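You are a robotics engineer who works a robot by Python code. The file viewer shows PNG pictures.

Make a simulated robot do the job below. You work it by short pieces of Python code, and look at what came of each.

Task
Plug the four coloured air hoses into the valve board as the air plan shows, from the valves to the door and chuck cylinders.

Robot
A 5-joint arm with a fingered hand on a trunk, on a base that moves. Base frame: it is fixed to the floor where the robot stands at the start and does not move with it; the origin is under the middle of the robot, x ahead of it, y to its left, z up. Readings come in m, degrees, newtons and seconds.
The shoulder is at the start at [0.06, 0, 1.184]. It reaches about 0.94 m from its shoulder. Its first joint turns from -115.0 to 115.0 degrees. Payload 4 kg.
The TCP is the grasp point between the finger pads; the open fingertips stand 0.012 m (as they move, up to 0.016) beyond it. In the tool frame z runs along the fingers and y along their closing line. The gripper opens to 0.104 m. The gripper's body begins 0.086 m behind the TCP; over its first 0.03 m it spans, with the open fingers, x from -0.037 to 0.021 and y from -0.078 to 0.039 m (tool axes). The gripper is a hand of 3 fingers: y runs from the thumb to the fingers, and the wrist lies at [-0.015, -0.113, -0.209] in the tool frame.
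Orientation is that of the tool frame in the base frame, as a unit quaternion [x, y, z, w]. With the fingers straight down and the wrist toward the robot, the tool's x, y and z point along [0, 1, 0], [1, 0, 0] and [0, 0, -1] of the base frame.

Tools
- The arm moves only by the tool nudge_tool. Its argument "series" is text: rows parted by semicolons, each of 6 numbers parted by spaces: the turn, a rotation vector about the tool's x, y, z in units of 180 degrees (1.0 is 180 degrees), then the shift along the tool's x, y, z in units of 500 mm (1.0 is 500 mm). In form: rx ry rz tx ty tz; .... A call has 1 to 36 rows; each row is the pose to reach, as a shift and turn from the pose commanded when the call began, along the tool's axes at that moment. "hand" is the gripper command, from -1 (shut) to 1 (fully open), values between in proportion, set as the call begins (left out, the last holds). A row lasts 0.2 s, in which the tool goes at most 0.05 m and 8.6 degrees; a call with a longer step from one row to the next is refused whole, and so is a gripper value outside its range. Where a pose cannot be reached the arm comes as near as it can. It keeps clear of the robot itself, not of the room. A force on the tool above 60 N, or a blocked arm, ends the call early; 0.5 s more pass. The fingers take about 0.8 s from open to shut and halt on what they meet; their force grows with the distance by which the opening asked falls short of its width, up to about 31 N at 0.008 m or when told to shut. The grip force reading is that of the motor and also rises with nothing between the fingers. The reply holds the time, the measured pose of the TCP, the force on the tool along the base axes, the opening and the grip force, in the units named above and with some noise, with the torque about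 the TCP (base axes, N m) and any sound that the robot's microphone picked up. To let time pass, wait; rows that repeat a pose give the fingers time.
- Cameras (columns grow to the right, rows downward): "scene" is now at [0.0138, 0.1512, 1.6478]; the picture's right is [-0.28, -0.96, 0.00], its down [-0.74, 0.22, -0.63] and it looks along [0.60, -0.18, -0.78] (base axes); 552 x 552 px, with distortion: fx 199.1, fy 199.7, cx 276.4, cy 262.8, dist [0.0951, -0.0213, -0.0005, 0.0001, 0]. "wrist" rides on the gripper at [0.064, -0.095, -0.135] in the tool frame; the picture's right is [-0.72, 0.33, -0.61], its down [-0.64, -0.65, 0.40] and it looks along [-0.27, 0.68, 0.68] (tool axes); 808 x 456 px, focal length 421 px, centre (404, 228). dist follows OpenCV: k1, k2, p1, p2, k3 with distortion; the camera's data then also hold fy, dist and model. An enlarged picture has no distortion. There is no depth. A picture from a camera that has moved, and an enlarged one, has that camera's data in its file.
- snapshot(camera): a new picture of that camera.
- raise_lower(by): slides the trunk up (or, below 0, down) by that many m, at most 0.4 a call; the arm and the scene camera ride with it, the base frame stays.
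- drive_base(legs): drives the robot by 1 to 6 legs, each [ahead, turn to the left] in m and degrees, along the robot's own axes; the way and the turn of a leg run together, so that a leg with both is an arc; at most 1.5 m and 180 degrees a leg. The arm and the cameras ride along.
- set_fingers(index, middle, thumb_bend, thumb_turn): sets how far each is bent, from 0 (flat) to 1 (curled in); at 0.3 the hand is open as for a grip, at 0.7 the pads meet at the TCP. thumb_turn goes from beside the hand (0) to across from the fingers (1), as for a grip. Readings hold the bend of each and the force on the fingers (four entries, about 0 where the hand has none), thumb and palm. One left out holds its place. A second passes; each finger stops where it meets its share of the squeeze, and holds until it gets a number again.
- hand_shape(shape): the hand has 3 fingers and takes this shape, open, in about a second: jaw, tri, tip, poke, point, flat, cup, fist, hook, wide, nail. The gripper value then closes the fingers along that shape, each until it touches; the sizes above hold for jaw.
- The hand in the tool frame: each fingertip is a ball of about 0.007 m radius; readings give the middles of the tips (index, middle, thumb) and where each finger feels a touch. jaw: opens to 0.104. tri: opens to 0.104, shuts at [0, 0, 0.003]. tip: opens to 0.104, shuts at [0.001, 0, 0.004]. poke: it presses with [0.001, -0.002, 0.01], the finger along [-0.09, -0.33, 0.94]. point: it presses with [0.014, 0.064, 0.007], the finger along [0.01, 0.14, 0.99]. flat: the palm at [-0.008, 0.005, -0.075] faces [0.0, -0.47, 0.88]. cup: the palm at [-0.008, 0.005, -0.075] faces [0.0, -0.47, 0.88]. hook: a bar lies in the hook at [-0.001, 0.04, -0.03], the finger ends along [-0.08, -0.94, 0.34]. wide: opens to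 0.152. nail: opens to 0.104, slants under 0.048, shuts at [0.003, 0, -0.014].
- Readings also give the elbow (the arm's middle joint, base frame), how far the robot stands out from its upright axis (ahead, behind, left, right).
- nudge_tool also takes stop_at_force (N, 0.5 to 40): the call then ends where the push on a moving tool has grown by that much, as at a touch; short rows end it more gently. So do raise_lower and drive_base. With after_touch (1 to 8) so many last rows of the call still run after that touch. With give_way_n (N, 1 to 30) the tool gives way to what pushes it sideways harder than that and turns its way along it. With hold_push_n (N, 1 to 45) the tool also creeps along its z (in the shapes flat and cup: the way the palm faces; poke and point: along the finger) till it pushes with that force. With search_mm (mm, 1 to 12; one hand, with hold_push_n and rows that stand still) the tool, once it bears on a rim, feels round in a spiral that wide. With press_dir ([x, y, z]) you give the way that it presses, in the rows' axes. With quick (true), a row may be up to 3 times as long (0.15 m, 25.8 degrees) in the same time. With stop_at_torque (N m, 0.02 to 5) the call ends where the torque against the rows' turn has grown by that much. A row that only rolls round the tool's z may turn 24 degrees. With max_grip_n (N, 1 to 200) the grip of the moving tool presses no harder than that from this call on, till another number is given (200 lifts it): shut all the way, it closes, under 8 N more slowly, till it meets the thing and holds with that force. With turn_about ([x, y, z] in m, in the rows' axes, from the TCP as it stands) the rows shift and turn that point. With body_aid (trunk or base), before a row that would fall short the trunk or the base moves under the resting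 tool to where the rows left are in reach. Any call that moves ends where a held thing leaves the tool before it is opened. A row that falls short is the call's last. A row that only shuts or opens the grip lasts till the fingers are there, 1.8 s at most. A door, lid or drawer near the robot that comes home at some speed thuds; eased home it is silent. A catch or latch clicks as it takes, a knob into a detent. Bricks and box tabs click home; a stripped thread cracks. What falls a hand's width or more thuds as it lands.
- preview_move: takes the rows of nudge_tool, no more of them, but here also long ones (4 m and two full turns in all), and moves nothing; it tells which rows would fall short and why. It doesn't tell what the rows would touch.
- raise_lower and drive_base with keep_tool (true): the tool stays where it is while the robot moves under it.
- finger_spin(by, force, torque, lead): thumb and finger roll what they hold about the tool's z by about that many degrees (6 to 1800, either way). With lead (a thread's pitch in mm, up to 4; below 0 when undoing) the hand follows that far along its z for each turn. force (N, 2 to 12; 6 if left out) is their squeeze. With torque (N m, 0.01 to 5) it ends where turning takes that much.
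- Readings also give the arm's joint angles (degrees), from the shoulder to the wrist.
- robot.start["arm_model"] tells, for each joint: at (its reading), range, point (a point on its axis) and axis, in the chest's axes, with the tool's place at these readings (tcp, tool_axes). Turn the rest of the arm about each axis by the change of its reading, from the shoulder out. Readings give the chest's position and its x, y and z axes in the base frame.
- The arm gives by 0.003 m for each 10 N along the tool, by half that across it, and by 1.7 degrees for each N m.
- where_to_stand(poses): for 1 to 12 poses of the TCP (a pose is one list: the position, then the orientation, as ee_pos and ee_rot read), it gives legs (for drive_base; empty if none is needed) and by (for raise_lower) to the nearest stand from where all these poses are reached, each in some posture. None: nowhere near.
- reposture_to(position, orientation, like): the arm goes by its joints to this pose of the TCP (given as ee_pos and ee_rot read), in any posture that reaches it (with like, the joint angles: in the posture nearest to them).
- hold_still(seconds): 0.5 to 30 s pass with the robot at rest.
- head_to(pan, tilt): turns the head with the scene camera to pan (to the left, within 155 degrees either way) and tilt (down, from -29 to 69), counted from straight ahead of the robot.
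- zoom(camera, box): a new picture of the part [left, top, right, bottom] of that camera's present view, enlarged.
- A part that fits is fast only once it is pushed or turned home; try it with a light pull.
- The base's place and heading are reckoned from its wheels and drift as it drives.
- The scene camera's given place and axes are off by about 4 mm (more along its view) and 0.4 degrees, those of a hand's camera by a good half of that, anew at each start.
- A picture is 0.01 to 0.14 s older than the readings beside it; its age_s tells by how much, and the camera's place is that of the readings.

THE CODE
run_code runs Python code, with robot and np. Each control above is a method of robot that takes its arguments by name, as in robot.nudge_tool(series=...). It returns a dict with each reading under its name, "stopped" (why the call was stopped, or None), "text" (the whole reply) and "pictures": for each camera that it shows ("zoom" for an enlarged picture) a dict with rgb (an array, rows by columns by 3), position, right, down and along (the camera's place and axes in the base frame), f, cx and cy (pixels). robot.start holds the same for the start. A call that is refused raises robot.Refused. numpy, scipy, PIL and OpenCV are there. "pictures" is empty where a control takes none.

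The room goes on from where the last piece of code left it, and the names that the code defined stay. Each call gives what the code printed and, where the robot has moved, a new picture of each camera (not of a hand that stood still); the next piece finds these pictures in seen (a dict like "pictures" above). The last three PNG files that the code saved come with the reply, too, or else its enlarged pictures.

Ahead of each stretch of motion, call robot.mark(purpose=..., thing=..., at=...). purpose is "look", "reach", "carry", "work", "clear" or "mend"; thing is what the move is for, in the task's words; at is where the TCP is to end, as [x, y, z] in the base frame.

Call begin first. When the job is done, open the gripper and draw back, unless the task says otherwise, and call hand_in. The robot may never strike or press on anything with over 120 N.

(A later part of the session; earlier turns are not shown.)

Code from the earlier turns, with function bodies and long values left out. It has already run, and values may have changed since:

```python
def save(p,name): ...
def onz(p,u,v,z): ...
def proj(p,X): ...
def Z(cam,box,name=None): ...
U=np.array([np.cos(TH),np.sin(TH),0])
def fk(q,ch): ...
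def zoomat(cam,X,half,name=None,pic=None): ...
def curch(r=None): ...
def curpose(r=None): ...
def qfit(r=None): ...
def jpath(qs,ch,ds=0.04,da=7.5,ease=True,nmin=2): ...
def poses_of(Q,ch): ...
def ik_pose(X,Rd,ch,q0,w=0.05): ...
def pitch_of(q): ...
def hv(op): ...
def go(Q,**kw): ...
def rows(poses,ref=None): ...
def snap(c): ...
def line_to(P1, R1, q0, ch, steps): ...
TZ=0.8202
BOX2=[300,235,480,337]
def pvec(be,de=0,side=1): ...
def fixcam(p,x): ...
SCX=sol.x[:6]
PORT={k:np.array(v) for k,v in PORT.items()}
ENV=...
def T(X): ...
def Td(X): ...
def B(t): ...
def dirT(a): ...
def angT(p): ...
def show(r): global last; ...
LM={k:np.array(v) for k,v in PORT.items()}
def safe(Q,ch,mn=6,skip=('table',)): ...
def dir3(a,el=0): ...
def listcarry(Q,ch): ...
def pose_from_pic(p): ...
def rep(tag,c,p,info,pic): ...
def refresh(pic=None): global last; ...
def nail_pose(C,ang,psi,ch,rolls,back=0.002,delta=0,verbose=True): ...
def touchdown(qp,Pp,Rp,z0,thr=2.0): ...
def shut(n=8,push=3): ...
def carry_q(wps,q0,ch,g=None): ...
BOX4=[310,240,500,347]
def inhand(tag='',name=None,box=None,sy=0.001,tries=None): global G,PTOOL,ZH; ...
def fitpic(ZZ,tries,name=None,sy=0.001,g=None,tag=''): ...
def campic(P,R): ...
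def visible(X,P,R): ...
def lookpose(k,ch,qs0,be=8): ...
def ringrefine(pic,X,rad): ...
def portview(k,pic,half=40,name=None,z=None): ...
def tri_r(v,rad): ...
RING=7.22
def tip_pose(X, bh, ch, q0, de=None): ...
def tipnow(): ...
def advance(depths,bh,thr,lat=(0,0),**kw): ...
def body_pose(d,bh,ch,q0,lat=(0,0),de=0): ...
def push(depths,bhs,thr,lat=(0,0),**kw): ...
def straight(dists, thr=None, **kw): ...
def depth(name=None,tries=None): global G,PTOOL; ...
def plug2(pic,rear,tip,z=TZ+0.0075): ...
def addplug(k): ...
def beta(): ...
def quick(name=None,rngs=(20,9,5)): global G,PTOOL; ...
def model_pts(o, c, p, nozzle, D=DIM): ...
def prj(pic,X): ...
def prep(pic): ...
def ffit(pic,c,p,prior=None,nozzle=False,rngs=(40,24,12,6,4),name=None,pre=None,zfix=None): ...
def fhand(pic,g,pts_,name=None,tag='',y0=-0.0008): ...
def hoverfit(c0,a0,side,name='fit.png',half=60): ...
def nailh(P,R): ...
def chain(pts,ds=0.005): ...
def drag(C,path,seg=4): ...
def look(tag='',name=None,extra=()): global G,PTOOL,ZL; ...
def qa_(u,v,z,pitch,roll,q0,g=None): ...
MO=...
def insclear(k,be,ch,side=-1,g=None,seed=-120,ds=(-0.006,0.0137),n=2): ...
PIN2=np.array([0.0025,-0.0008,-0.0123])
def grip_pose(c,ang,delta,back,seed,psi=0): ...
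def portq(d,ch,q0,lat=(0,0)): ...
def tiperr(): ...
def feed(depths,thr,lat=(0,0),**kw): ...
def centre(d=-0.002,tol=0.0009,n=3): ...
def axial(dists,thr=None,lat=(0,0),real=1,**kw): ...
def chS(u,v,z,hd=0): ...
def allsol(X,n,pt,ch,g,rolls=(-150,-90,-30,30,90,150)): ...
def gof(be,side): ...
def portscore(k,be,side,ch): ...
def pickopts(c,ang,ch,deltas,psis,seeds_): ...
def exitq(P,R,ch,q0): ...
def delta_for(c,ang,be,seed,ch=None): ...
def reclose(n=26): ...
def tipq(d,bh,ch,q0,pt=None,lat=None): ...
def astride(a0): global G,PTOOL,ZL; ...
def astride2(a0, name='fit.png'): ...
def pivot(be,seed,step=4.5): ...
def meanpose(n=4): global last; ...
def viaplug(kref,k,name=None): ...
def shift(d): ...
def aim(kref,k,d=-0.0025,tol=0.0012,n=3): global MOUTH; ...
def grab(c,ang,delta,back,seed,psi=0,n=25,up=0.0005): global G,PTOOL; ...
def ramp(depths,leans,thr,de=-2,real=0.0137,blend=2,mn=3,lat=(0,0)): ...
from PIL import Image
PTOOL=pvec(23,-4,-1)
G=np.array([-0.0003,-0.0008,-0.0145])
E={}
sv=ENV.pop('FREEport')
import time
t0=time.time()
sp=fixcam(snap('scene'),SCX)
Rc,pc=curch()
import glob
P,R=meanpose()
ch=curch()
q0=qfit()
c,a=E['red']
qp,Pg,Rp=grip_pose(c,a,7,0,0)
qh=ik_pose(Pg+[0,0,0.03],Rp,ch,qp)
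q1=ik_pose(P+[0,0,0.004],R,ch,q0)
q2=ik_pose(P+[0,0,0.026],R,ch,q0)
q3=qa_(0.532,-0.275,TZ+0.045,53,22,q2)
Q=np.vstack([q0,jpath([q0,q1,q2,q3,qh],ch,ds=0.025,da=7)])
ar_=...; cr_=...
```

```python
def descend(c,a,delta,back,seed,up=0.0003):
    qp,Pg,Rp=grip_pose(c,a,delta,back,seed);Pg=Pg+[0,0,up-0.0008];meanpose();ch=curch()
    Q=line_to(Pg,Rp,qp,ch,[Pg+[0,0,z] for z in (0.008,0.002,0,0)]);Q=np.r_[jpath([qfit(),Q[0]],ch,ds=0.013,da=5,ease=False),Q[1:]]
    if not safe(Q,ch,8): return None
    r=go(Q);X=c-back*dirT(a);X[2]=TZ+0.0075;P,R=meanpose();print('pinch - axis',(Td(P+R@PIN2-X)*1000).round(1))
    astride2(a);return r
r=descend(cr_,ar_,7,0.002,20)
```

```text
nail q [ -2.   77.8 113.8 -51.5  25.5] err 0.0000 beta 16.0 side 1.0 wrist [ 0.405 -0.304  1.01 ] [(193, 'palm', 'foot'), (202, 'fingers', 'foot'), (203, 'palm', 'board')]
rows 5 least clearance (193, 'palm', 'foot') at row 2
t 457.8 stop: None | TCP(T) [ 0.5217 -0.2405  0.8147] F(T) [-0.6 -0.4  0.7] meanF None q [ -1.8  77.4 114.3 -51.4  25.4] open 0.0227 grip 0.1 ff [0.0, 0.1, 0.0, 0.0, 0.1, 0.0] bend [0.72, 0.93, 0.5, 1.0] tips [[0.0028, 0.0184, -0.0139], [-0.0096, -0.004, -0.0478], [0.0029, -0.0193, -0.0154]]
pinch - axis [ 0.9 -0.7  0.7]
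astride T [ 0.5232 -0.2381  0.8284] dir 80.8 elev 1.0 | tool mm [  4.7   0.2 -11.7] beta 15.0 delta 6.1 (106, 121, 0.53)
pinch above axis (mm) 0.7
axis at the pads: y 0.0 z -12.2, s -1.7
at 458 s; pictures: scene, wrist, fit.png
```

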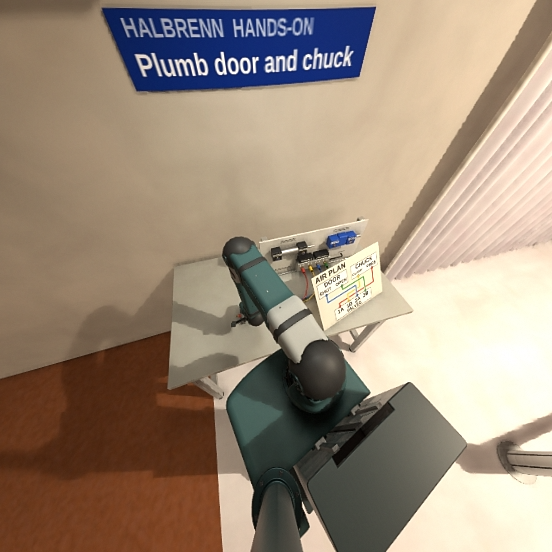

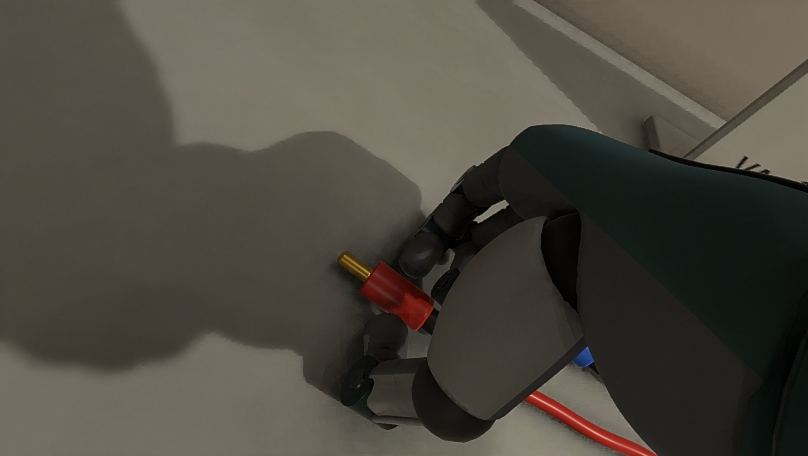

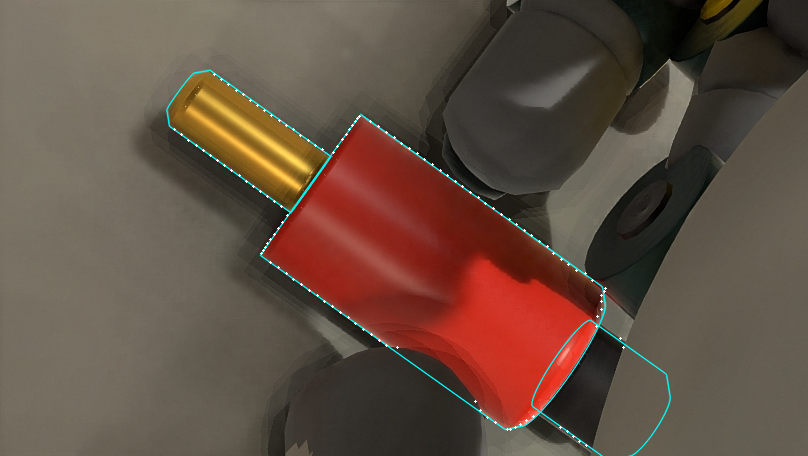

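```python
r=robot.nudge_tool(series='0 0 0 0 0 0; 0 0 0 0 0 0',hand=-1,max_grip_n=25);show(r)
G[1]=-0.001;look('gripped','fit.png',extra=[(15,0),(19,2)])
# stands after candidate base arcs
ch=curch();cen=T(ch[1]);hd=np.degrees(np.arctan2(*(Td(ch[0][:,0])[[1,0]])));print(cen,hd)
sv=ENV.pop('FREEport');sv2=ENV.pop('CLAMPport')
for L,tn in [(0.06,-45),(0.08,-45),(0.08,-60),(0.10,-60),(0.10,-70)]:
    m=np.radians(hd+tn/2);k=np.sin(np.radians(tn/2))/np.radians(tn/2);c2=cen[:2]+L*k*np.array([np.cos(m),np.sin(m)]);h2=hd+tn
    sh=c2+0.06*np.array([np.cos(np.radians(h2)),np.sin(np.radians(h2))]);c_=chS(sh[0],sh[1],cen[2],h2)
    print(L,tn,c2.round(3),sh.round(3),'FREE',[(be,)+portscore('FREE',be,1,c_) for be in (-6,0,6)],'CLAMP',[(be,)+portscore('CLAMP',be,1,c_) for be in (0,10,20)])
ENV['FREEport']=sv;ENV['CLAMPport']=sv2
```

```text
t 459.3 stop: None | TCP(T) [ 0.5219 -0.2406  0.815 ] F(T) [ 0.1 -0.   0.8] meanF [-0.02  0.2   0.05] q [ -1.8  77.4 114.3 -51.4  25.4] open 0.0078 grip 24.9 ff [20.5, 0.0, 0.0, 0.0, 20.4, 0.0] bend [0.74, 0.98, 0.5, 1.0] tips [[0.0034, 0.0101, -0.0144], [-0.0086, -0.0039, -0.0559], [0.0033, -0.0126, -0.0154]]
   EXTRA: {'touch': [[0.0036, 0.0059, -0.0108], None, [0.0027, -0.0081, -0.013]]}
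gripped T [ 0.522  -0.2381  0.8294] dir 87.8 elev 4.1 | tool mm [  5.   -1.2 -12.4] beta 11.9 delta -0.9 (112, 126, 0.84)
[ 0.0563 -0.4106  1.3301] 15.227521344447318
0.06 -45 [ 0.114 -0.418] [ 0.166 -0.448] FREE [(-6, -999), (0, 13, 'palm/plan', 89, 44), (6, 5, 'palm/plan', 83, 47)] CLAMP [(0, 5, 'palm/CLAMPb', 89, 50), (10, 15, 'palm/CLAMPb', 79, 56), (20, 17, 'palm/plan', 69, 61)]
0.08 -45 [ 0.134 -0.42 ] [ 0.186 -0.45 ] FREE [(-6, 11, 'fing/CLAMPb', 96, 39), (0, 13, 'palm/plan', 89, 43), (6, 5, 'palm/plan', 82, 46)] CLAMP [(0, 5, 'palm/CLAMPb', 89, 49), (10, 15, 'palm/CLAMPb', 79, 55), (20, 17, 'palm/plan', 69, 60)]
0.08 -60 [ 0.13 -0.43] [ 0.173 -0.472] FREE [(-6, 11, 'fing/CLAMPb', 96, 41), (0, 13, 'palm/plan', 89, 45), (6, 5, 'palm/plan', 83, 48)] CLAMP [(0, 5, 'palm/CLAMPb', 89, 52), (10, 15, 'palm/CLAMPb', 79, 58), (20, 17, 'palm/plan', 69, 63)]
0.1 -60 [ 0.149 -0.435] [ 0.191 -0.477] FREE [(-6, 11, 'fing/CLAMPb', 96, 40), (0, 13, 'palm/plan', 89, 44), (6, 5, 'palm/plan', 83, 47)] CLAMP [(0, 5, 'palm/CLAMPb', 89, 51), (10, 15, 'palm/CLAMPb', 79, 57), (20, 17, 'palm/plan', 69, 62)]
0.1 -70 [ 0.145 -0.442] [ 0.179 -0.491] FREE [(-6, 12, 'fing/CLAMPb', 96, 42), (0, 13, 'palm/plan', 89, 46), (6, 5, 'palm/plan', 83, 49)] CLAMP [(0, 5, 'palm/CLAMPb', 89, 53), (10, 15, 'palm/CLAMPb', 80, 59), (20, 17, 'palm/plan', 70, 64)]
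at 459 s; pictures: scene, wrist, fit.png
```

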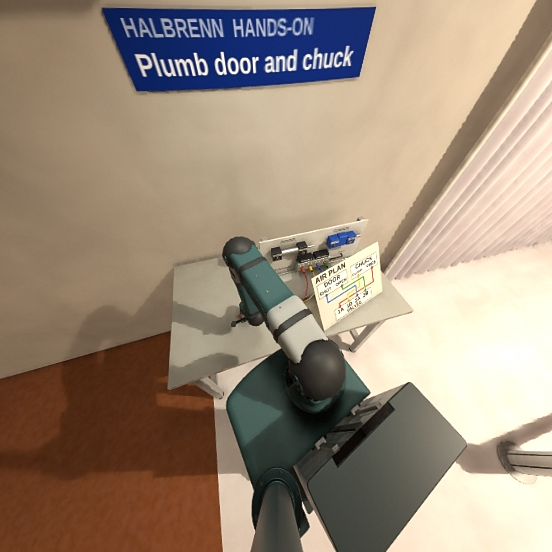

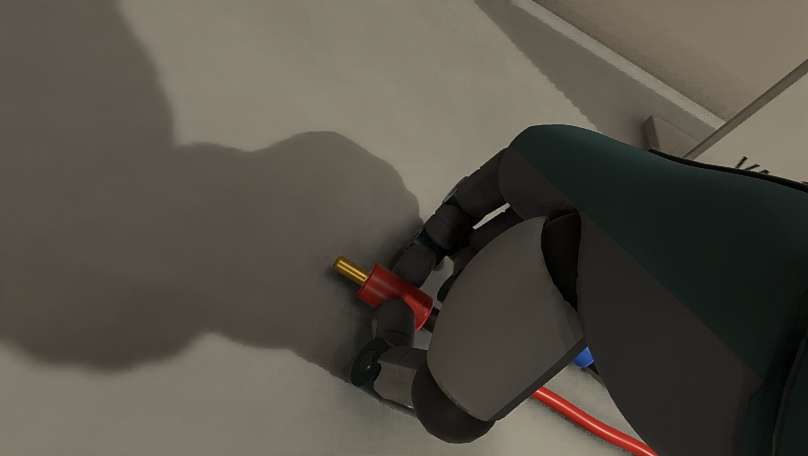

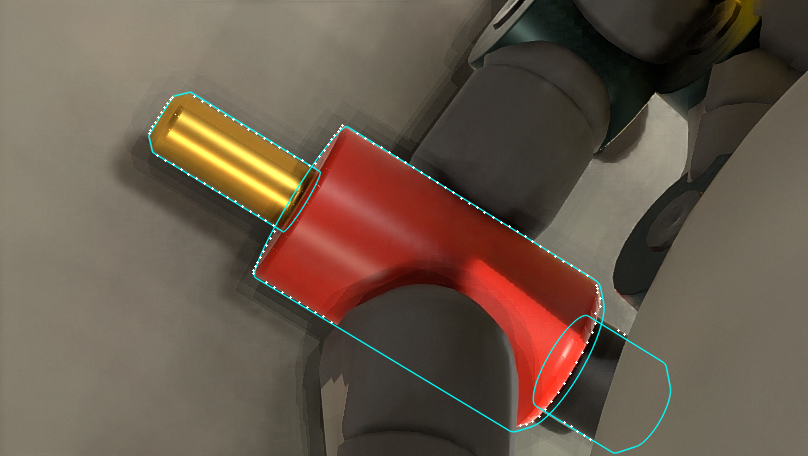

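```python
P,R=meanpose();ch=curch();q0=qfit();c0=T(P+R@G)
qa=qa_(c0[0],c0[1]-0.002,TZ+0.025,pitch_of(q0),q0[4],q0)
qb=qa_(c0[0]+0.003,c0[1]-0.018,TZ+0.056,pitch_of(q0)+3,q0[4]+2,qa)
Q=jpath([q0,qa,qb],ch,ds=0.014,da=6)
robot.mark(purpose='carry',thing='free end of the red hose to the chuck port FREE',at=(MO['FREE']-0.02*U).tolist())
r=go(Q);look('lifted','fit.png')
```

```text
t 461.0 stop: None | TCP(T) [ 0.5226 -0.2586  0.8617] F(T) [-0.2 -0.7 -0.4] meanF None q [  0.8  68.4 121.1 -46.6  27.2] open 0.0075 grip 24.6 ff [20.9, 0.0, 0.1, 0.0, 20.3, 0.0] bend [0.74, 1.0, 0.5, 1.0] tips [[0.0044, 0.009, -0.0128], [-0.0087, -0.0024, -0.0586], [0.0033, -0.0126, -0.0154]]
   EXTRA: {'touch': [[0.0056, 0.0059, -0.0097], None, [0.0042, -0.0086, -0.0118]]}
lifted T [ 0.5226 -0.2563  0.8742] dir 81.6 elev -0.1 | tool mm [  4.6  -0.7 -11.9] beta 16.0 delta 1.3 (89, 111, 0.48)
at 461 s; pictures: scene, wrist, fit.png
```

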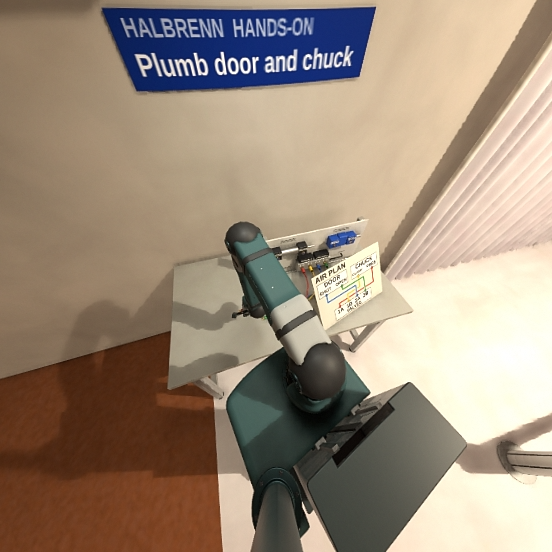

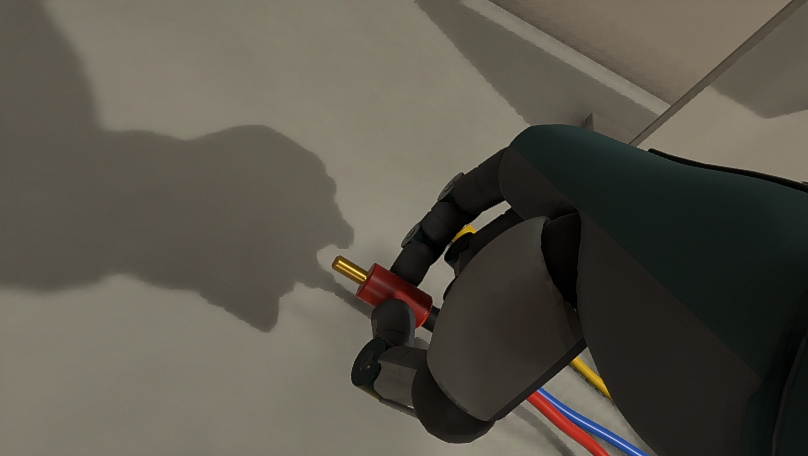

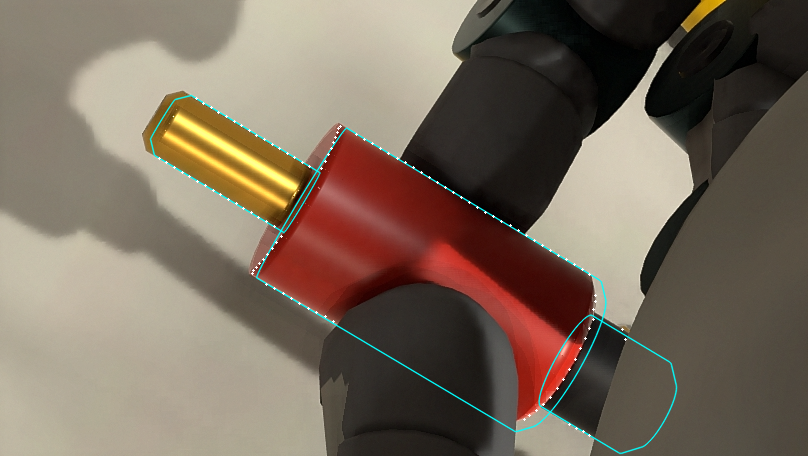

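```python
look('lifted','fit.png',extra=[(10,0),(7,-2)])
for z in (1.1,1.15,1.2,1.25): print(z,'turret foot',(Rc.T@(onz(sp,313,385,z)-pc))[:2].round(3))
def stand(L,tn,dz=0):
    ch=curch();cen=T(ch[1]);hd=np.degrees(np.arctan2(*(Td(ch[0][:,0])[[1,0]])))
    m=np.radians(hd+tn/2);k=np.sin(np.radians(tn/2))/np.radians(tn/2) if tn else 1;c2=cen[:2]+L*k*np.array([np.cos(m),np.sin(m)]);h2=hd+tn
    sh=c2+0.06*np.array([np.cos(np.radians(h2)),np.sin(np.radians(h2))]);return chS(sh[0],sh[1],cen[2]+dz,h2)
def prev(q):
    ch=curch();t=robot.preview_move(series=rows([fk(q,ch)[:2]]));return t['text'][:260]
meanpose();P,R=curpose()
for L,tn in [(0.09,-60),(0.09,-35)]:
    c_=stand(L,tn);q=ik_pose(P,R,c_,qfit()+[tn-10,0,0,0,0]);print(L,tn,'keep',q.round(0),prev(q))
    for k in ['yellow','blue','green']:
        q,_,_=nail_pose(*E[k],0,c_,[30],delta=6,verbose=False);pt=fk(q,c_)[1].T@dirT(E[k][1]);print('  ',k,q.round(0),'beta %.0f'%np.degrees(np.arctan2(pt[2],abs(pt[0]))),prev(q))
```

```text
lifted T [ 0.5223 -0.2555  0.8748] dir 84.7 elev 5.0 | tool mm [  5.5  -1.1 -12.2] beta 11.1 delta -2.0 (99, 122, 0.71)
1.1 turret foot [ 0.048 -0.021]
1.15 turret foot [ 0.045 -0.01 ]
1.2 turret foot [0.042 0.001]
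1.25 turret foot [0.04  0.011]
0.09 -60 keep [-73.  69. 125. -51.  38.] would fall short: row 1 (row 1: the arm can't take that pose from this posture; short by 0.444 m and 58.0 degrees; another posture of the arm reaches the last pose; with body_aid the robot looks for a place from which the rows are in reach)
fingertips at the l
   yellow [-63.  81. 113. -58.  38.] beta 26 would fall short: row 1 (row 1: the arm can't take that pose from this posture; short by 0.396 m and 49.0 degrees; another posture of the arm reaches the last pose; with body_aid the robot looks for a place from which the rows are in reach)
fingertips at the l
   blue [-64.  79. 119. -58.  25.] beta 16 would fall short: row 1 (row 1: the arm can't take that pose from this posture; short by 0.395 m and 60.0 degrees; another posture of the arm reaches the last pose; with body_aid the robot looks for a place from which the rows are in reach)
fingertips at the l
   green [-62.  81. 129. -68.   7.] beta 4 would fall short: row 1 (row 1: the arm can't take that pose from this posture; short by 0.365 m and 75.0 degrees; the last pose is in reach with the trunk moved by 0.05 m; with body_aid the robot looks for a place from which the rows are in reach)
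fingertips 
0.09 -35 keep [-44.  71. 130. -58.  35.] would fall short: row 1 (row 1: the arm can't take that pose from this posture; short by 0.21 m and 27.0 degrees; another posture of the arm reaches the last pose; with body_aid the robot looks for a place from which the rows are in reach)
fingertips at the la
   yellow [-34.  80. 118. -60.  33.] beta 21 every row is in reach
fingertips at the last pose, as now bent (base frame): [[0.356, 0.075, 0.829], [0.367, 0.047, 0.868], [0.342, 0.058, 0.832]]
   blue [-34.  79. 123. -61.  19.] beta 12 every row is in reach
fingertips at the last pose, as now bent (base frame): [[0.343, 0.034, 0.829], [0.354, 0.011, 0.872], [0.332, 0.014, 0.832]]
   green [-30.  83. 132. -72.  -1.] beta -1 would fall short: row 1 (row 1: the arm can't take that pose from this posture; short by 0.193 m and 46.0 degrees; another posture of the arm reaches the last pose; with body_aid the robot looks for a place from which the rows are in reach)
fingertips at the l
at 461 s; pictures: scene, wrist, fit.png
```

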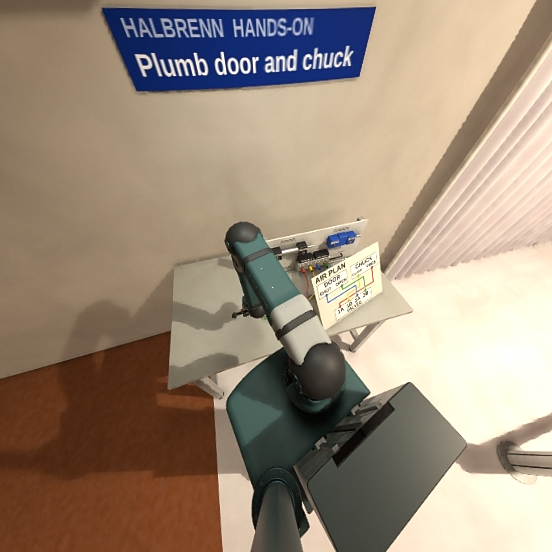

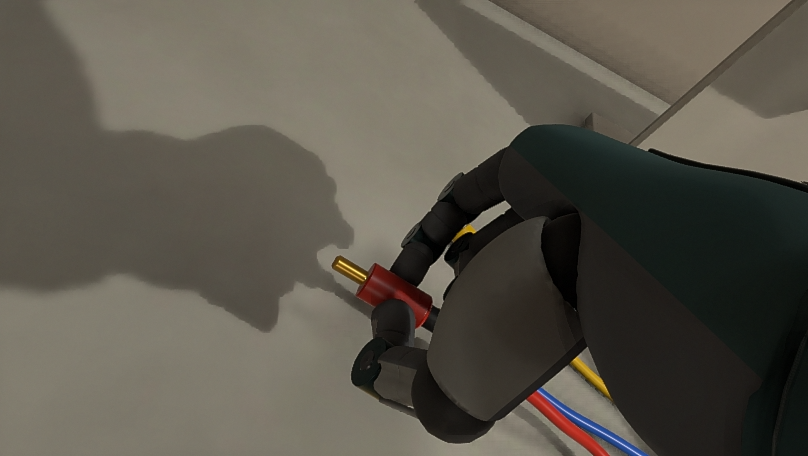

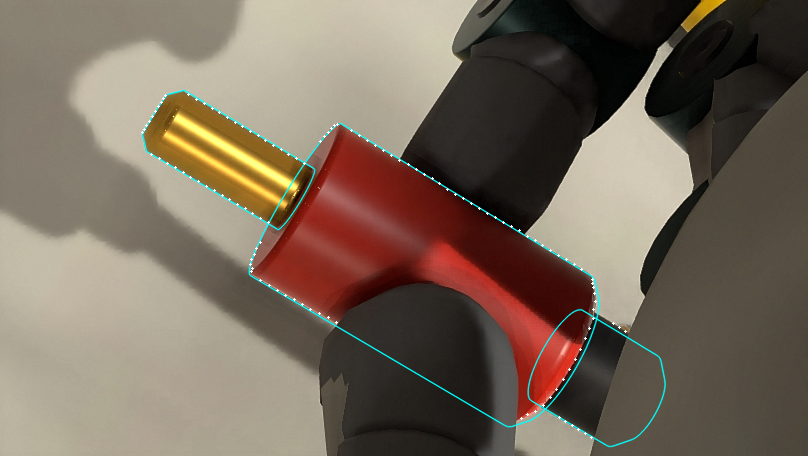

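```python
def prev(q):
    ch=curch();q0=qfit();m1=q0.copy();m1[1:4]=[65,100,-20];m2=m1.copy();m2[0]=q[0];m2[4]=q[4]
    Q=np.vstack([np.linspace(q0,m1,6)[1:],np.linspace(m1,m2,16)[1:],np.linspace(m2,q,11)[1:]])
    t=robot.preview_move(series=rows(poses_of(Q,ch)));return t['text'].split('\n')[0][:230]
for L,tn in [(0.09,-60),(0.09,-45),(0.09,-35)]:
    c_=stand(L,tn);q=ik_pose(P,R,c_,qfit()+[tn-10,0,0,0,0]);print(L,tn,'keep',q.round(0),prev(q))
    for k in ['yellow','blue','green']:
        q,_,_=nail_pose(*E[k],0,c_,[30],delta=6,verbose=False);pt=fk(q,c_)[1].T@dirT(E[k][1]);print('  ',k,q.round(0),'beta %.0f'%np.degrees(np.arctan2(pt[2],abs(pt[0]))),prev(q))
```

```text
0.09 -60 keep [-73.  69. 125. -51.  38.] every row is in reach
   yellow [-63.  81. 113. -58.  38.] beta 26 every row is in reach
   blue [-64.  79. 119. -58.  25.] beta 16 every row is in reach
   green [-62.  81. 129. -68.   7.] beta 4 would fall short: row 30 (row 30: the arm would meet the robot's body; short by 0.015 m and 0.0 degrees; the last pose is in reach with the trunk moved by 0.05 m; with body_aid the robot looks for a place from which the rows are i
0.09 -45 keep [-55.  70. 128. -55.  36.] every row is in reach
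   yellow [-46.  80. 116. -59.  35.] beta 23 every row is in reach
   blue [-46.  79. 122. -60.  22.] beta 13 every row is in reach
   green [-43.  82. 131. -71.   2.] beta 1 every row is in reach
0.09 -35 keep [-44.  71. 130. -58.  35.] every row is in reach
   yellow [-34.  80. 118. -60.  33.] beta 21 every row is in reach
   blue [-34.  79. 123. -61.  19.] beta 12 every row is in reach
   green [-30.  83. 132. -72.  -1.] beta -1 every row is in reach
at 461 s; pictures: scene, wrist
```

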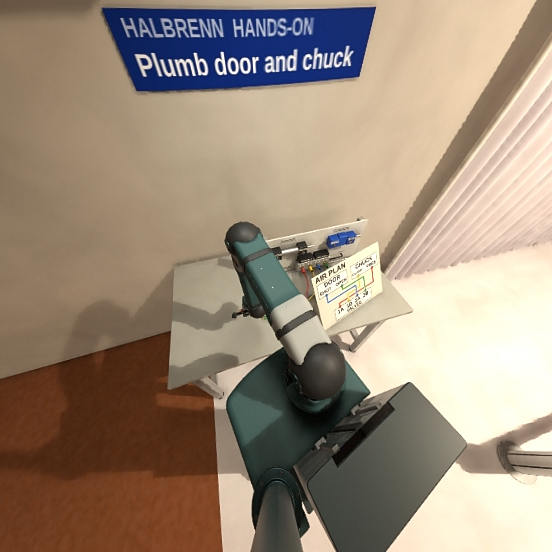

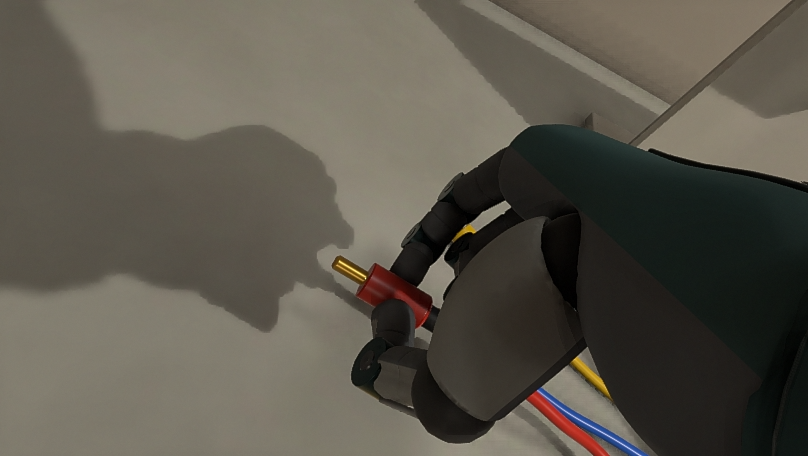

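```python
MOT={k:T(v) for k,v in MO.items()};ET={k:(T(c),a) for k,(c,a) in E.items()}
W_before=snap('wrist');Pb,Rb=meanpose()
robot.mark(purpose='carry',thing='free end of the red hose to FREE: step the base nearer',at=Pb.tolist())
r=robot.drive_base(legs=[[0.09,-45]],keep_tool=True);show(r);print(r['robot x, y, heading'],r['chest position'],r['text'][:200])
look('after drive','fit.png',extra=[(beta()-5,0),(beta()+4,0)])
```

```text
t 463.1 stop: None | TCP(T) [ 0.5245 -0.2625  0.862 ] F(T) [-0.1  0.4 -0.6] meanF None q [ -8.6  68.6 123.5 -49.2  28.2] open 0.0077 grip 24.9 ff [20.8, 0.1, 0.0, 0.0, 20.3, 0.0] bend [0.74, 1.0, 0.5, 1.0] tips [[0.0047, 0.0092, -0.0127], [-0.0087, -0.0024, -0.0586], [0.0028, -0.0133, -0.0152]]
   EXTRA: {'touch': [[0.0053, 0.0057, -0.0101], None, [0.0028, -0.0075, -0.0124]], 'cut short': 'leg 1'}
[0.2099, -0.356, 28.8] [0.2128, -0.3544, 1.3313] t: 463.1
ee_pos: [0.5766, -0.0509, 0.862]
ee_rot: [0.604, 0.784, 0.066, -0.131]
ft_force: [-0.2, 0.3, -0.6]
moment: [0.0, 0.0, 0.0]
opening: 0.0077
grasp_force: 24.9
shape: nail
bend: [0.74, 1.0, 0.5,
after drive T [ 0.5236 -0.2592  0.8744] dir 81.2 elev 1.0 | tool mm [  4.6  -0.7 -11.7] beta 15.4 delta 1.9 (86, 112, 0.5)
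at 463 s; pictures: scene, wrist, fit.png
```

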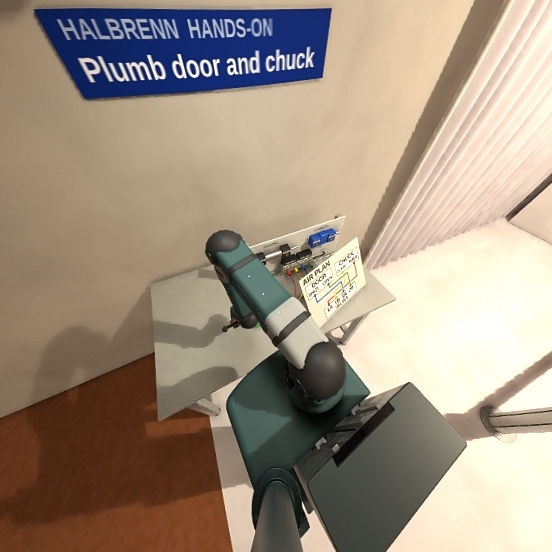

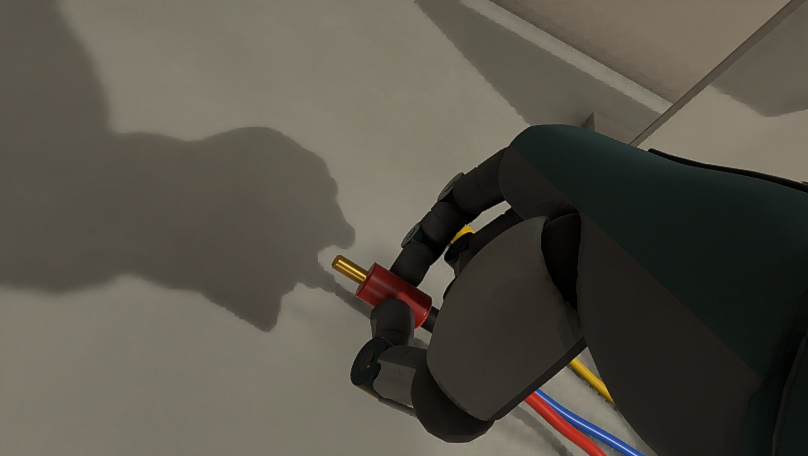

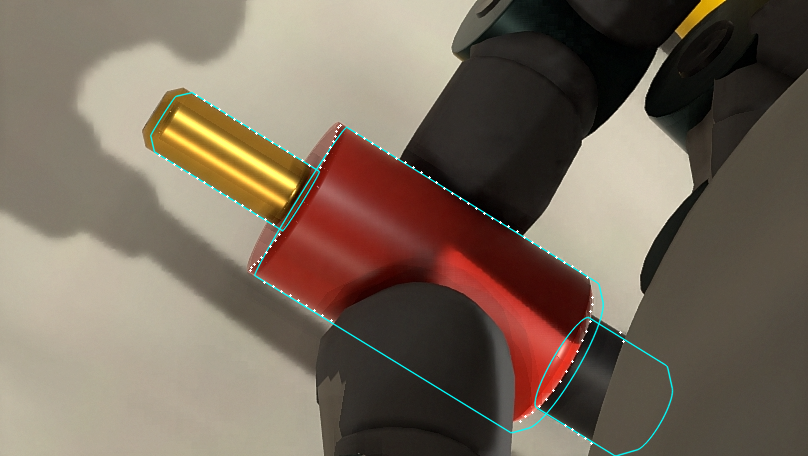

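```python
print(r['text'])
```

```text
t: 463.1
ee_pos: [0.5766, -0.0509, 0.862]
ee_rot: [0.604, 0.784, 0.066, -0.131]
ft_force: [-0.2, 0.3, -0.6]
moment: [0.0, 0.0, 0.0]
opening: 0.0077
grasp_force: 24.9
shape: nail
bend: [0.74, 1.0, 0.5, 1.0]
finger forces: [20.8, 0.1, 0.0, 0.0, 20.3, 0.0]
fingertips: [[0.0047, 0.0092, -0.0127], [-0.0087, -0.0024, -0.0586], [0.0028, -0.0133, -0.0152]]
touch: [[0.0053, 0.0057, -0.0101], -, [0.0028, -0.0075, -0.0124]]
joint angles: [-8.6, 68.6, 0.0, 123.5, 0.0, -49.2, 28.2]
elbow: [0.5257, -0.1264, 1.416]
trunk travel left (down, up): [-0.843, 0.147]
robot x, y, heading: [0.2099, -0.356, 28.8]
stands out: [0.52, 0.286, 0.326, 0.326]
chest position: [0.2128, -0.3544, 1.3313]
chest axes: [[0.8769, 0.4807, 0.0], [-0.4807, 0.8769, -0.0001], [0.0, 0.0001, 1.0]]
head pan, tilt: [-32.1, 50.0]
cut short: leg 1
at 463 s; pictures: none, as the robot has not moved
```

```python
def look2(tag='',name='fit.png'):
    global G,PTOOL,ZL
    ZL=Z('wrist',BOX4 if PTOOL[0]<0 else BOX2);refresh(ZL);P,R=pose_from_pic(ZL);pre=prep(ZL);sd=np.sign(PTOOL[0]);b=beta();d=np.degrees(np.arcsin(PTOOL[1]))
    pr=lambda c,p:np.array([((R.T@(c-0.002*p-P))[1]+0.0010)/0.001]);best=None
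    for db,dd,ds in [(0,0,0),(-5,-3,0.001),(-10,-5,0.001),(-10,0,0),(5,2,-0.001),(0,0,0.002),(-17,-3,0),(-25,-3,0)]:
        pt=pvec(b+db,d+dd,sd);o=ffit(ZL,P+R@(G+ds*pt),R@pt,prior=pr,nozzle=sd>0,pre=pre)
        if best is None or o[2][0]>best[2][0]: best=o
    if name: ffit(ZL,best[0],best[1],prior=pr,nozzle=sd>0,pre=pre,rngs=(4,),name=name)
    g,pt=rep(tag,*best,ZL)
    if best[2][0]>=45: G,PTOOL=g,pt
    return best[2]
look2('held')
P,R=meanpose();ch=curch();q0=qfit()
qa=qa_(0.532,-0.28,0.95,66,24,q0);qb=qa_(0.548,-0.315,1.065,80,22,qa)
Q=jpath([q0,qa,qb],ch,ds=0.03,da=6);listcarry(Q,ch)
for f in np.linspace(0,1,7)[1:]:
    c_=stand(0.075*f,-37*f);listcarry([qb],c_)
c_=stand(0.075,-37);print(T(c_[1]),T(c_[1]+c_[0]@[0.06,0,0]))
```

```text
held T [ 0.5235 -0.2584  0.8747] dir 83.5 elev 4.8 | tool mm [  5.5  -0.8 -11.7] beta 11.8 delta -0.7 (101, 124, 0.59)
[ -9.  67. 124. -46.  28.] plug [ 0.525 -0.26   0.883] dir 84 el 4 tip u 0.528 [(56, 'fingers', 'table'), (98, 'palm', 'table')]
[ -8.  63. 125. -40.  27.] plug [ 0.527 -0.265  0.899] dir 84 el 2 tip u 0.530 [(72, 'fingers', 'table'), (113, 'palm', 'table')]
[ -7.  57. 126. -32.  25.] plug [ 0.53  -0.271  0.92 ] dir 84 el 0 tip u 0.532 [(93, 'fingers', 'table'), (134, 'palm', 'table')]
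[ -6.  53. 126. -24.  24.] plug [ 0.531 -0.277  0.942] dir 84 el -1 tip u 0.534 [(114, 'fingers', 'table'), (154, 'palm', 'table')]
[ -5.  48. 126. -16.  24.] plug [ 0.533 -0.284  0.964] dir 84 el -3 tip u 0.536 [(135, 'fingers', 'table'), (159, 'palm', 'board')]
[ -4.  44. 126.  -9.  23.] plug [ 0.535 -0.292  0.987] dir 84 el -4 tip u 0.538 [(152, 'palm', 'board'), (154, 'palm', 'SHUTblk')]
[ -3.  40. 125.  -1.  22.] plug [ 0.539 -0.299  1.012] dir 83 el -5 tip u 0.542 [(144, 'palm', 'board'), (146, 'palm', 'SHUTblk')]
[ -2.  37. 124.   7.  22.] plug [ 0.543 -0.307  1.036] dir 83 el -6 tip u 0.546 [(135, 'palm', 'board'), (138, 'palm', 'SHUTblk')]
[ -1.  34. 122.  12.  22.] plug [ 0.546 -0.312  1.055] dir 82 el -6 tip u 0.550 [(128, 'palm', 'board'), (134, 'palm', 'SHUTblk')]
[ -1.  33. 122.  15.  22.] plug [ 0.548 -0.315  1.065] dir 82 el -6 tip u 0.552 [(126, 'palm', 'board'), (133, 'palm', 'SHUTblk')]
[ -1.  33. 122.  15.  22.] plug [ 0.568 -0.366  1.065] dir 76 el -6 tip u 0.574 [(87, 'palm', 'SHUTblk'), (93, 'fingers', 'SHUTblk')]
[ -1.  33. 122.  15.  22.] plug [ 0.582 -0.418  1.065] dir 70 el -6 tip u 0.591 [(52, 'fingers', 'SHUTblk'), (60, 'palm', 'SHUTblk')]
[ -1.  33. 122.  15.  22.] plug [ 0.59  -0.472  1.065] dir 64 el -6 tip u 0.602 [(45, 'fingers', 'SHUTblk'), (51, 'fingers', 'SHUTport')]
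[ -1.  33. 122.  15.  22.] plug [ 0.593 -0.526  1.065] dir 57 el -6 tip u 0.608 [(53, 'fingers', 'barrel'), (58, 'fingers', 'OPENblk')]
[ -1.  33. 122.  15.  22.] plug [ 0.59  -0.581  1.065] dir 51 el -6 tip u 0.607 [(52, 'fingers', 'OPENblk'), (56, 'fingers', 'OPENport')]
[ -1.  33. 122.  15.  22.] plug [ 0.58  -0.634  1.065] dir 45 el -6 tip u 0.600 [(61, 'fingers', 'plan'), (70, 'fingers', 'OPENblk')]
[ 0.1457 -0.4228  1.3313] [ 0.1975 -0.453   1.3313]
at 463 s; pictures: fit.png
```

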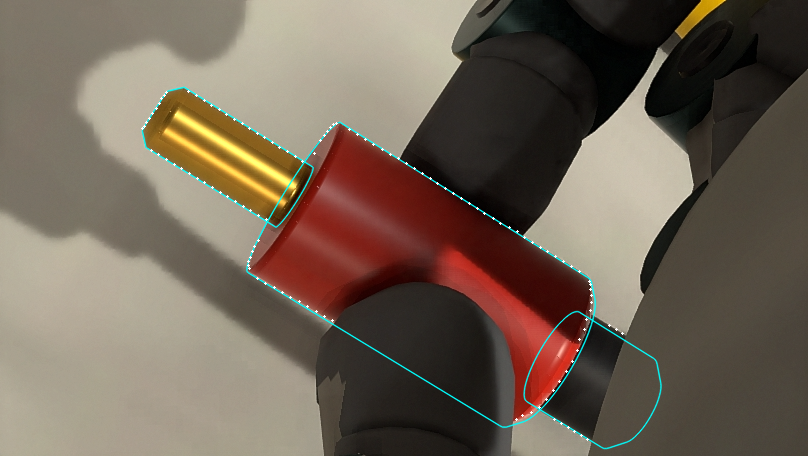

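```python
qb=qa_(0.555,-0.315,1.062,80,20,qa)
Q=jpath([q0,qa,qb],ch,ds=0.03,da=6)
robot.mark(purpose='carry',thing='free end of the red hose to the chuck port FREE',at=(MO['FREE']-0.02*U).tolist())
r=go(Q);look2('high')
sp=fixcam(snap('scene'),SCX);zv=fixcam(zoomat('scene',B([0.55,-0.42,0.9]),55,None,sp),SCX);save(zv,'z.png')
```

```text
t 465.6 stop: None | TCP(T) [ 0.5511 -0.3194  1.0519] F(T) [ 0.6  0.6 -0.5] meanF None q [ -0.5  34.  119.9  16.1  19.7] open 0.0074 grip 25.0 ff [22.6, 0.1, 0.0, 0.1, 22.6, 0.0] bend [0.75, 1.0, 0.5, 1.0] tips [[0.0027, 0.0095, -0.014], [-0.0087, -0.0024, -0.0586], [0.004, -0.0135, -0.0146]]
   EXTRA: {'touch': [[0.004, 0.0062, -0.0109], None, [0.0032, -0.0071, -0.0129]]}
high T [ 0.554  -0.3154  1.0627] dir 79.7 elev -4.4 | tool mm [  5.6  -1.4 -12.3] beta 7.8 delta 1.9 (84, 113, 0.62)
at 466 s; pictures: scene, wrist, fit.png, z.png
```

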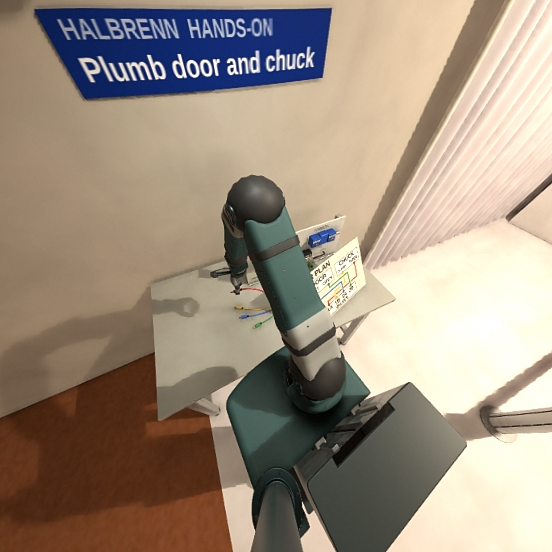

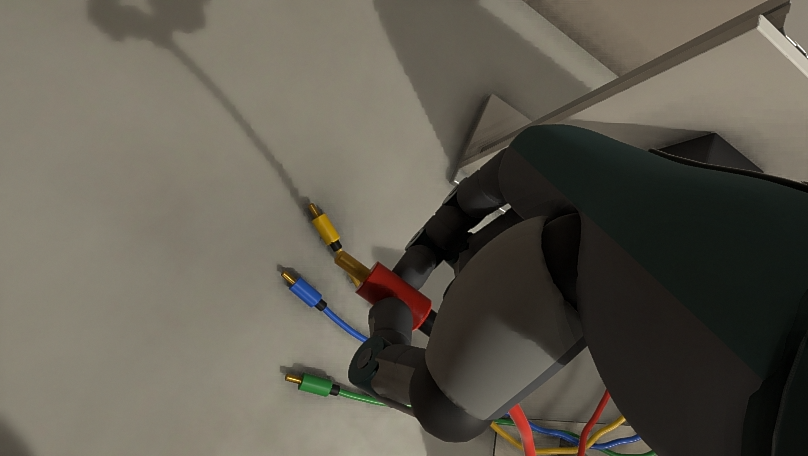

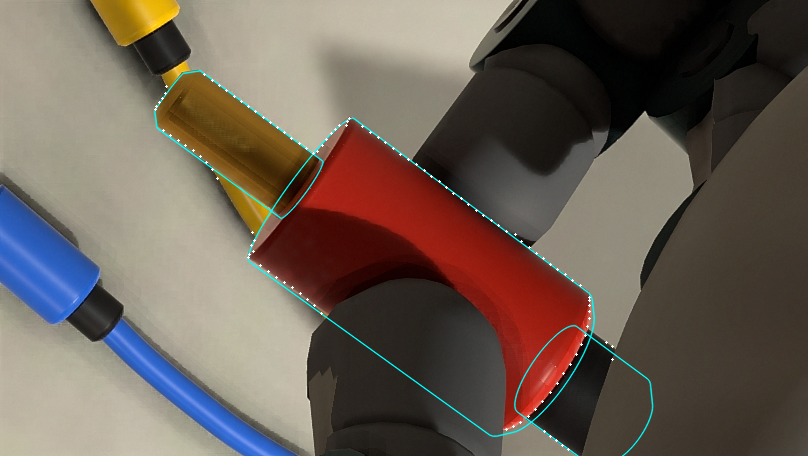

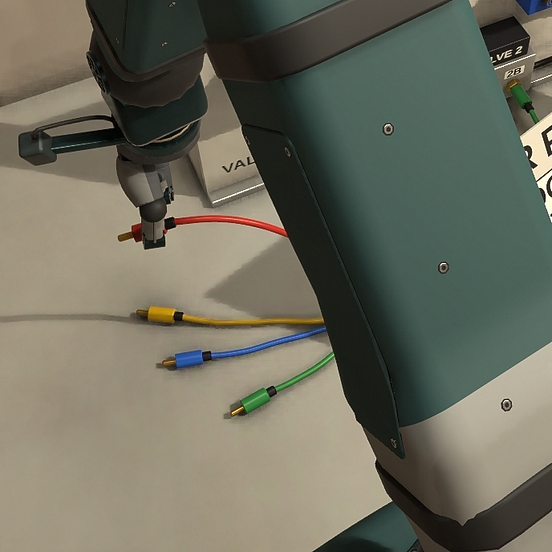

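```python
for k,a,b in [('yellow',(183,317),(136,314)),('blue',(211,356),(162,363)),('green',(276,391),(230,412))]:
    c,a_,L=plug2(zv,a,b);ET[k]=(T(c),a_);print(k,T(c).round(3),round(a_),round(L,4))
Z('wrist',[440,326,670,456],'z.png');None
```

```text
yellow [ 0.6   -0.308  0.828] 61 0.0499
blue [ 0.541 -0.318  0.828] 74 0.0498
green [ 0.472 -0.363  0.828] 91 0.0492
at 466 s; pictures: z.png
```

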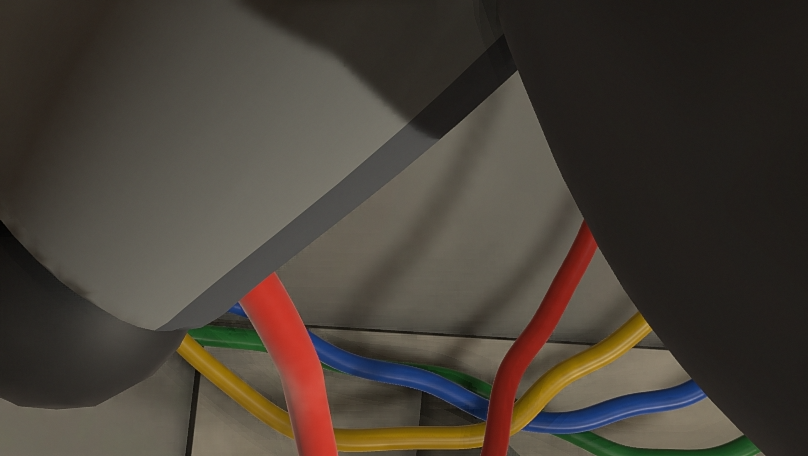

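```python
c_=stand(0.075,-37);listcarry([qfit()],c_)
robot.mark(purpose='carry',thing='free end of the red hose to the chuck port FREE',at=(MO['FREE']-0.02*U).tolist())
r=robot.drive_base(legs=[[0.075,-37]]);show(r);print(r['robot x, y, heading'])
look2('swept')
sp=fixcam(snap('scene'),SCX);zv=fixcam(zoomat('scene',B([0.6,-0.7,0.98]),60,None,sp),SCX);Image.fromarray(zv['rgb']).resize((1104,1104),Image.LANCZOS).save('z.png')
```

```text
[ -1.  34. 120.  16.  20.] plug [ 0.585 -0.638  1.063] dir 43 el -4 tip u 0.605 [(64, 'fingers', 'plan'), (65, 'fingers', 'OPENblk')]
t 467.9 stop: None | TCP(T) [ 0.5751 -0.6444  1.0507] F(T) [0.5 1.1 0.6] meanF None q [ -0.6  34.2 119.8  16.   19.9] open 0.0074 grip 24.9 ff [21.8, 0.0, 0.1, 0.0, 21.0, 0.0] bend [0.75, 1.0, 0.5, 1.0] tips [[0.0027, 0.0095, -0.014], [-0.0087, -0.0024, -0.0586], [0.004, -0.0135, -0.0146]]
   EXTRA: {'touch': [[0.0036, 0.0057, -0.0116], None, [0.0031, -0.0088, -0.0126]]}
[0.2868, -0.3369, -9.0]
swept T [ 0.5813 -0.6424  1.0637] dir 40.9 elev -3.4 | tool mm [  5.9  -1.5 -12.4] beta 6.4 delta 2.5 (97, 118, 0.8)
at 469 s; pictures: scene, wrist, fit.png, z.png
```

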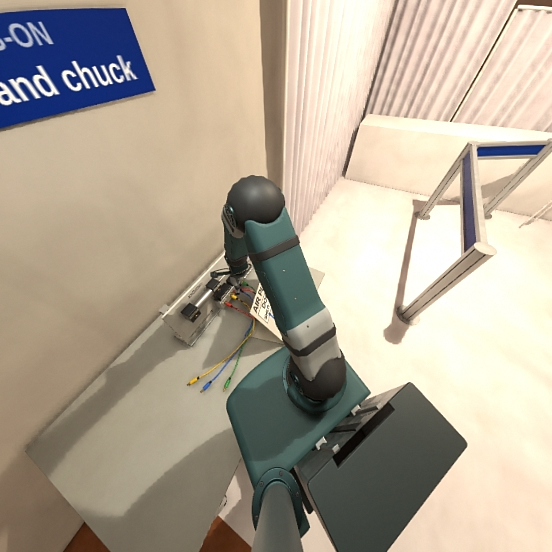

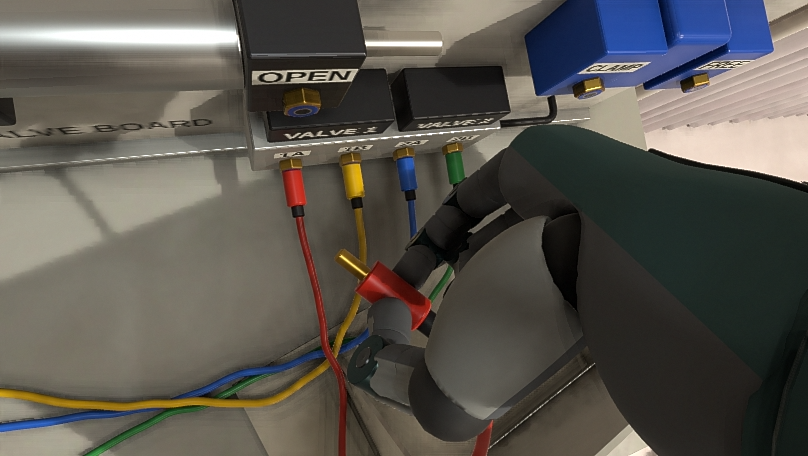

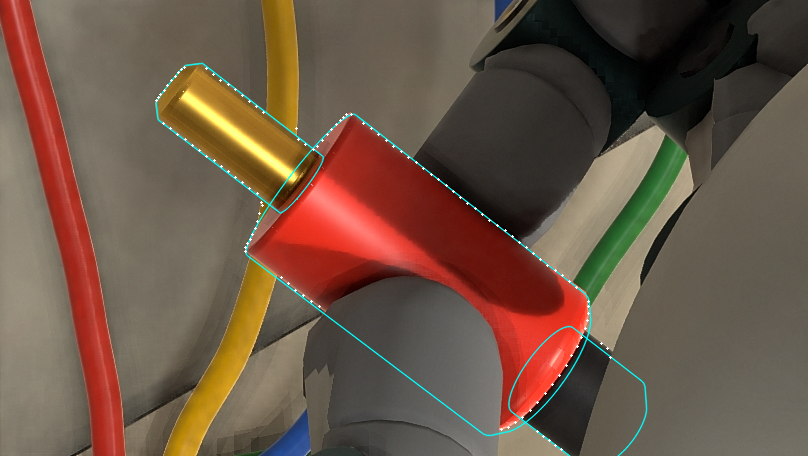

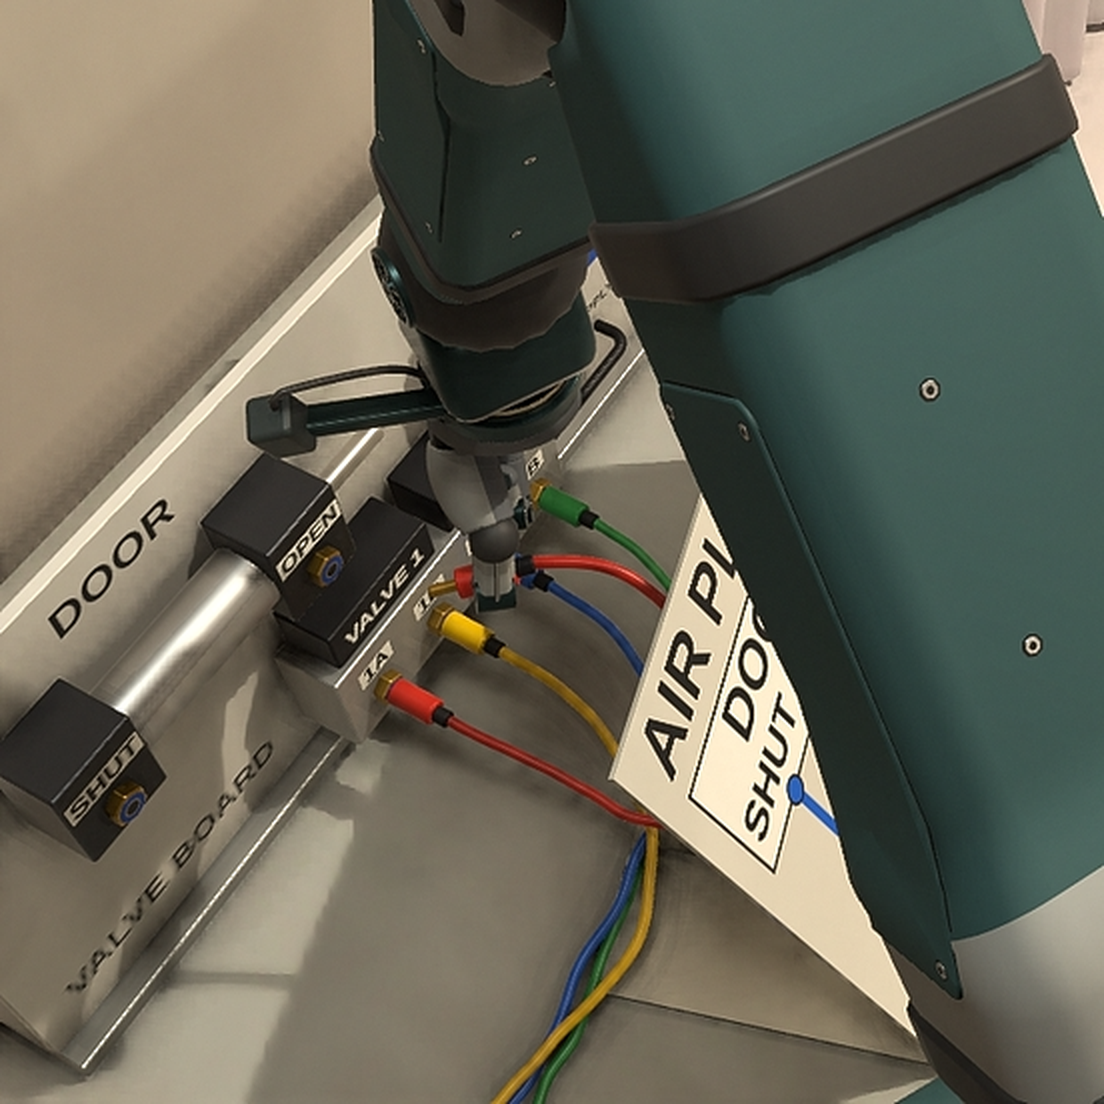

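```python
wp=refresh(); print(RING,PORT)
za=Z('wrist',[262,86,342,131],'z1.png');zb=Z('wrist',[560,40,720,130],'z2.png')
for k in ['OPEN','CLAMP','FREE']: print(k,proj(wp,B(LM[k])).round(1),proj(za if k=='OPEN' else zb,B(LM[k])).round(1))
for k in ['SHUT','OPEN','planTL','footL']: print(k,(proj(zv,B(LM[k]))*2).round(1))
```

```text
7.22 {'1A': array([ 0.6733, -0.6283,  0.8858]), '1B': array([ 0.6733, -0.6763,  0.8858]), '2A': array([ 0.6733, -0.7243,  0.8858]), '2B': array([ 0.6733, -0.7723,  0.8858]), 'SHUT': array([ 0.6733, -0.4805,  1.018 ]), 'OPEN': array([ 0.6733, -0.6205,  1.018 ]), 'CLAMP': array([ 0.6733, -0.8004,  1.018 ]), 'FREE': array([ 0.6733, -0.9004,  1.018 ])}
OPEN [282.2 110. ] [204.  242.8]
CLAMP [576.   88.9] [ 80.6 247.6]
FREE [684.   81.2] [626.1 208.5]
SHUT [116.4 818.9]
OPEN [315.1 577. ]
planTL [597.9 780.7]
footL [  75.  1090.1]
at 471 s; pictures: z1.png, z2.png
```

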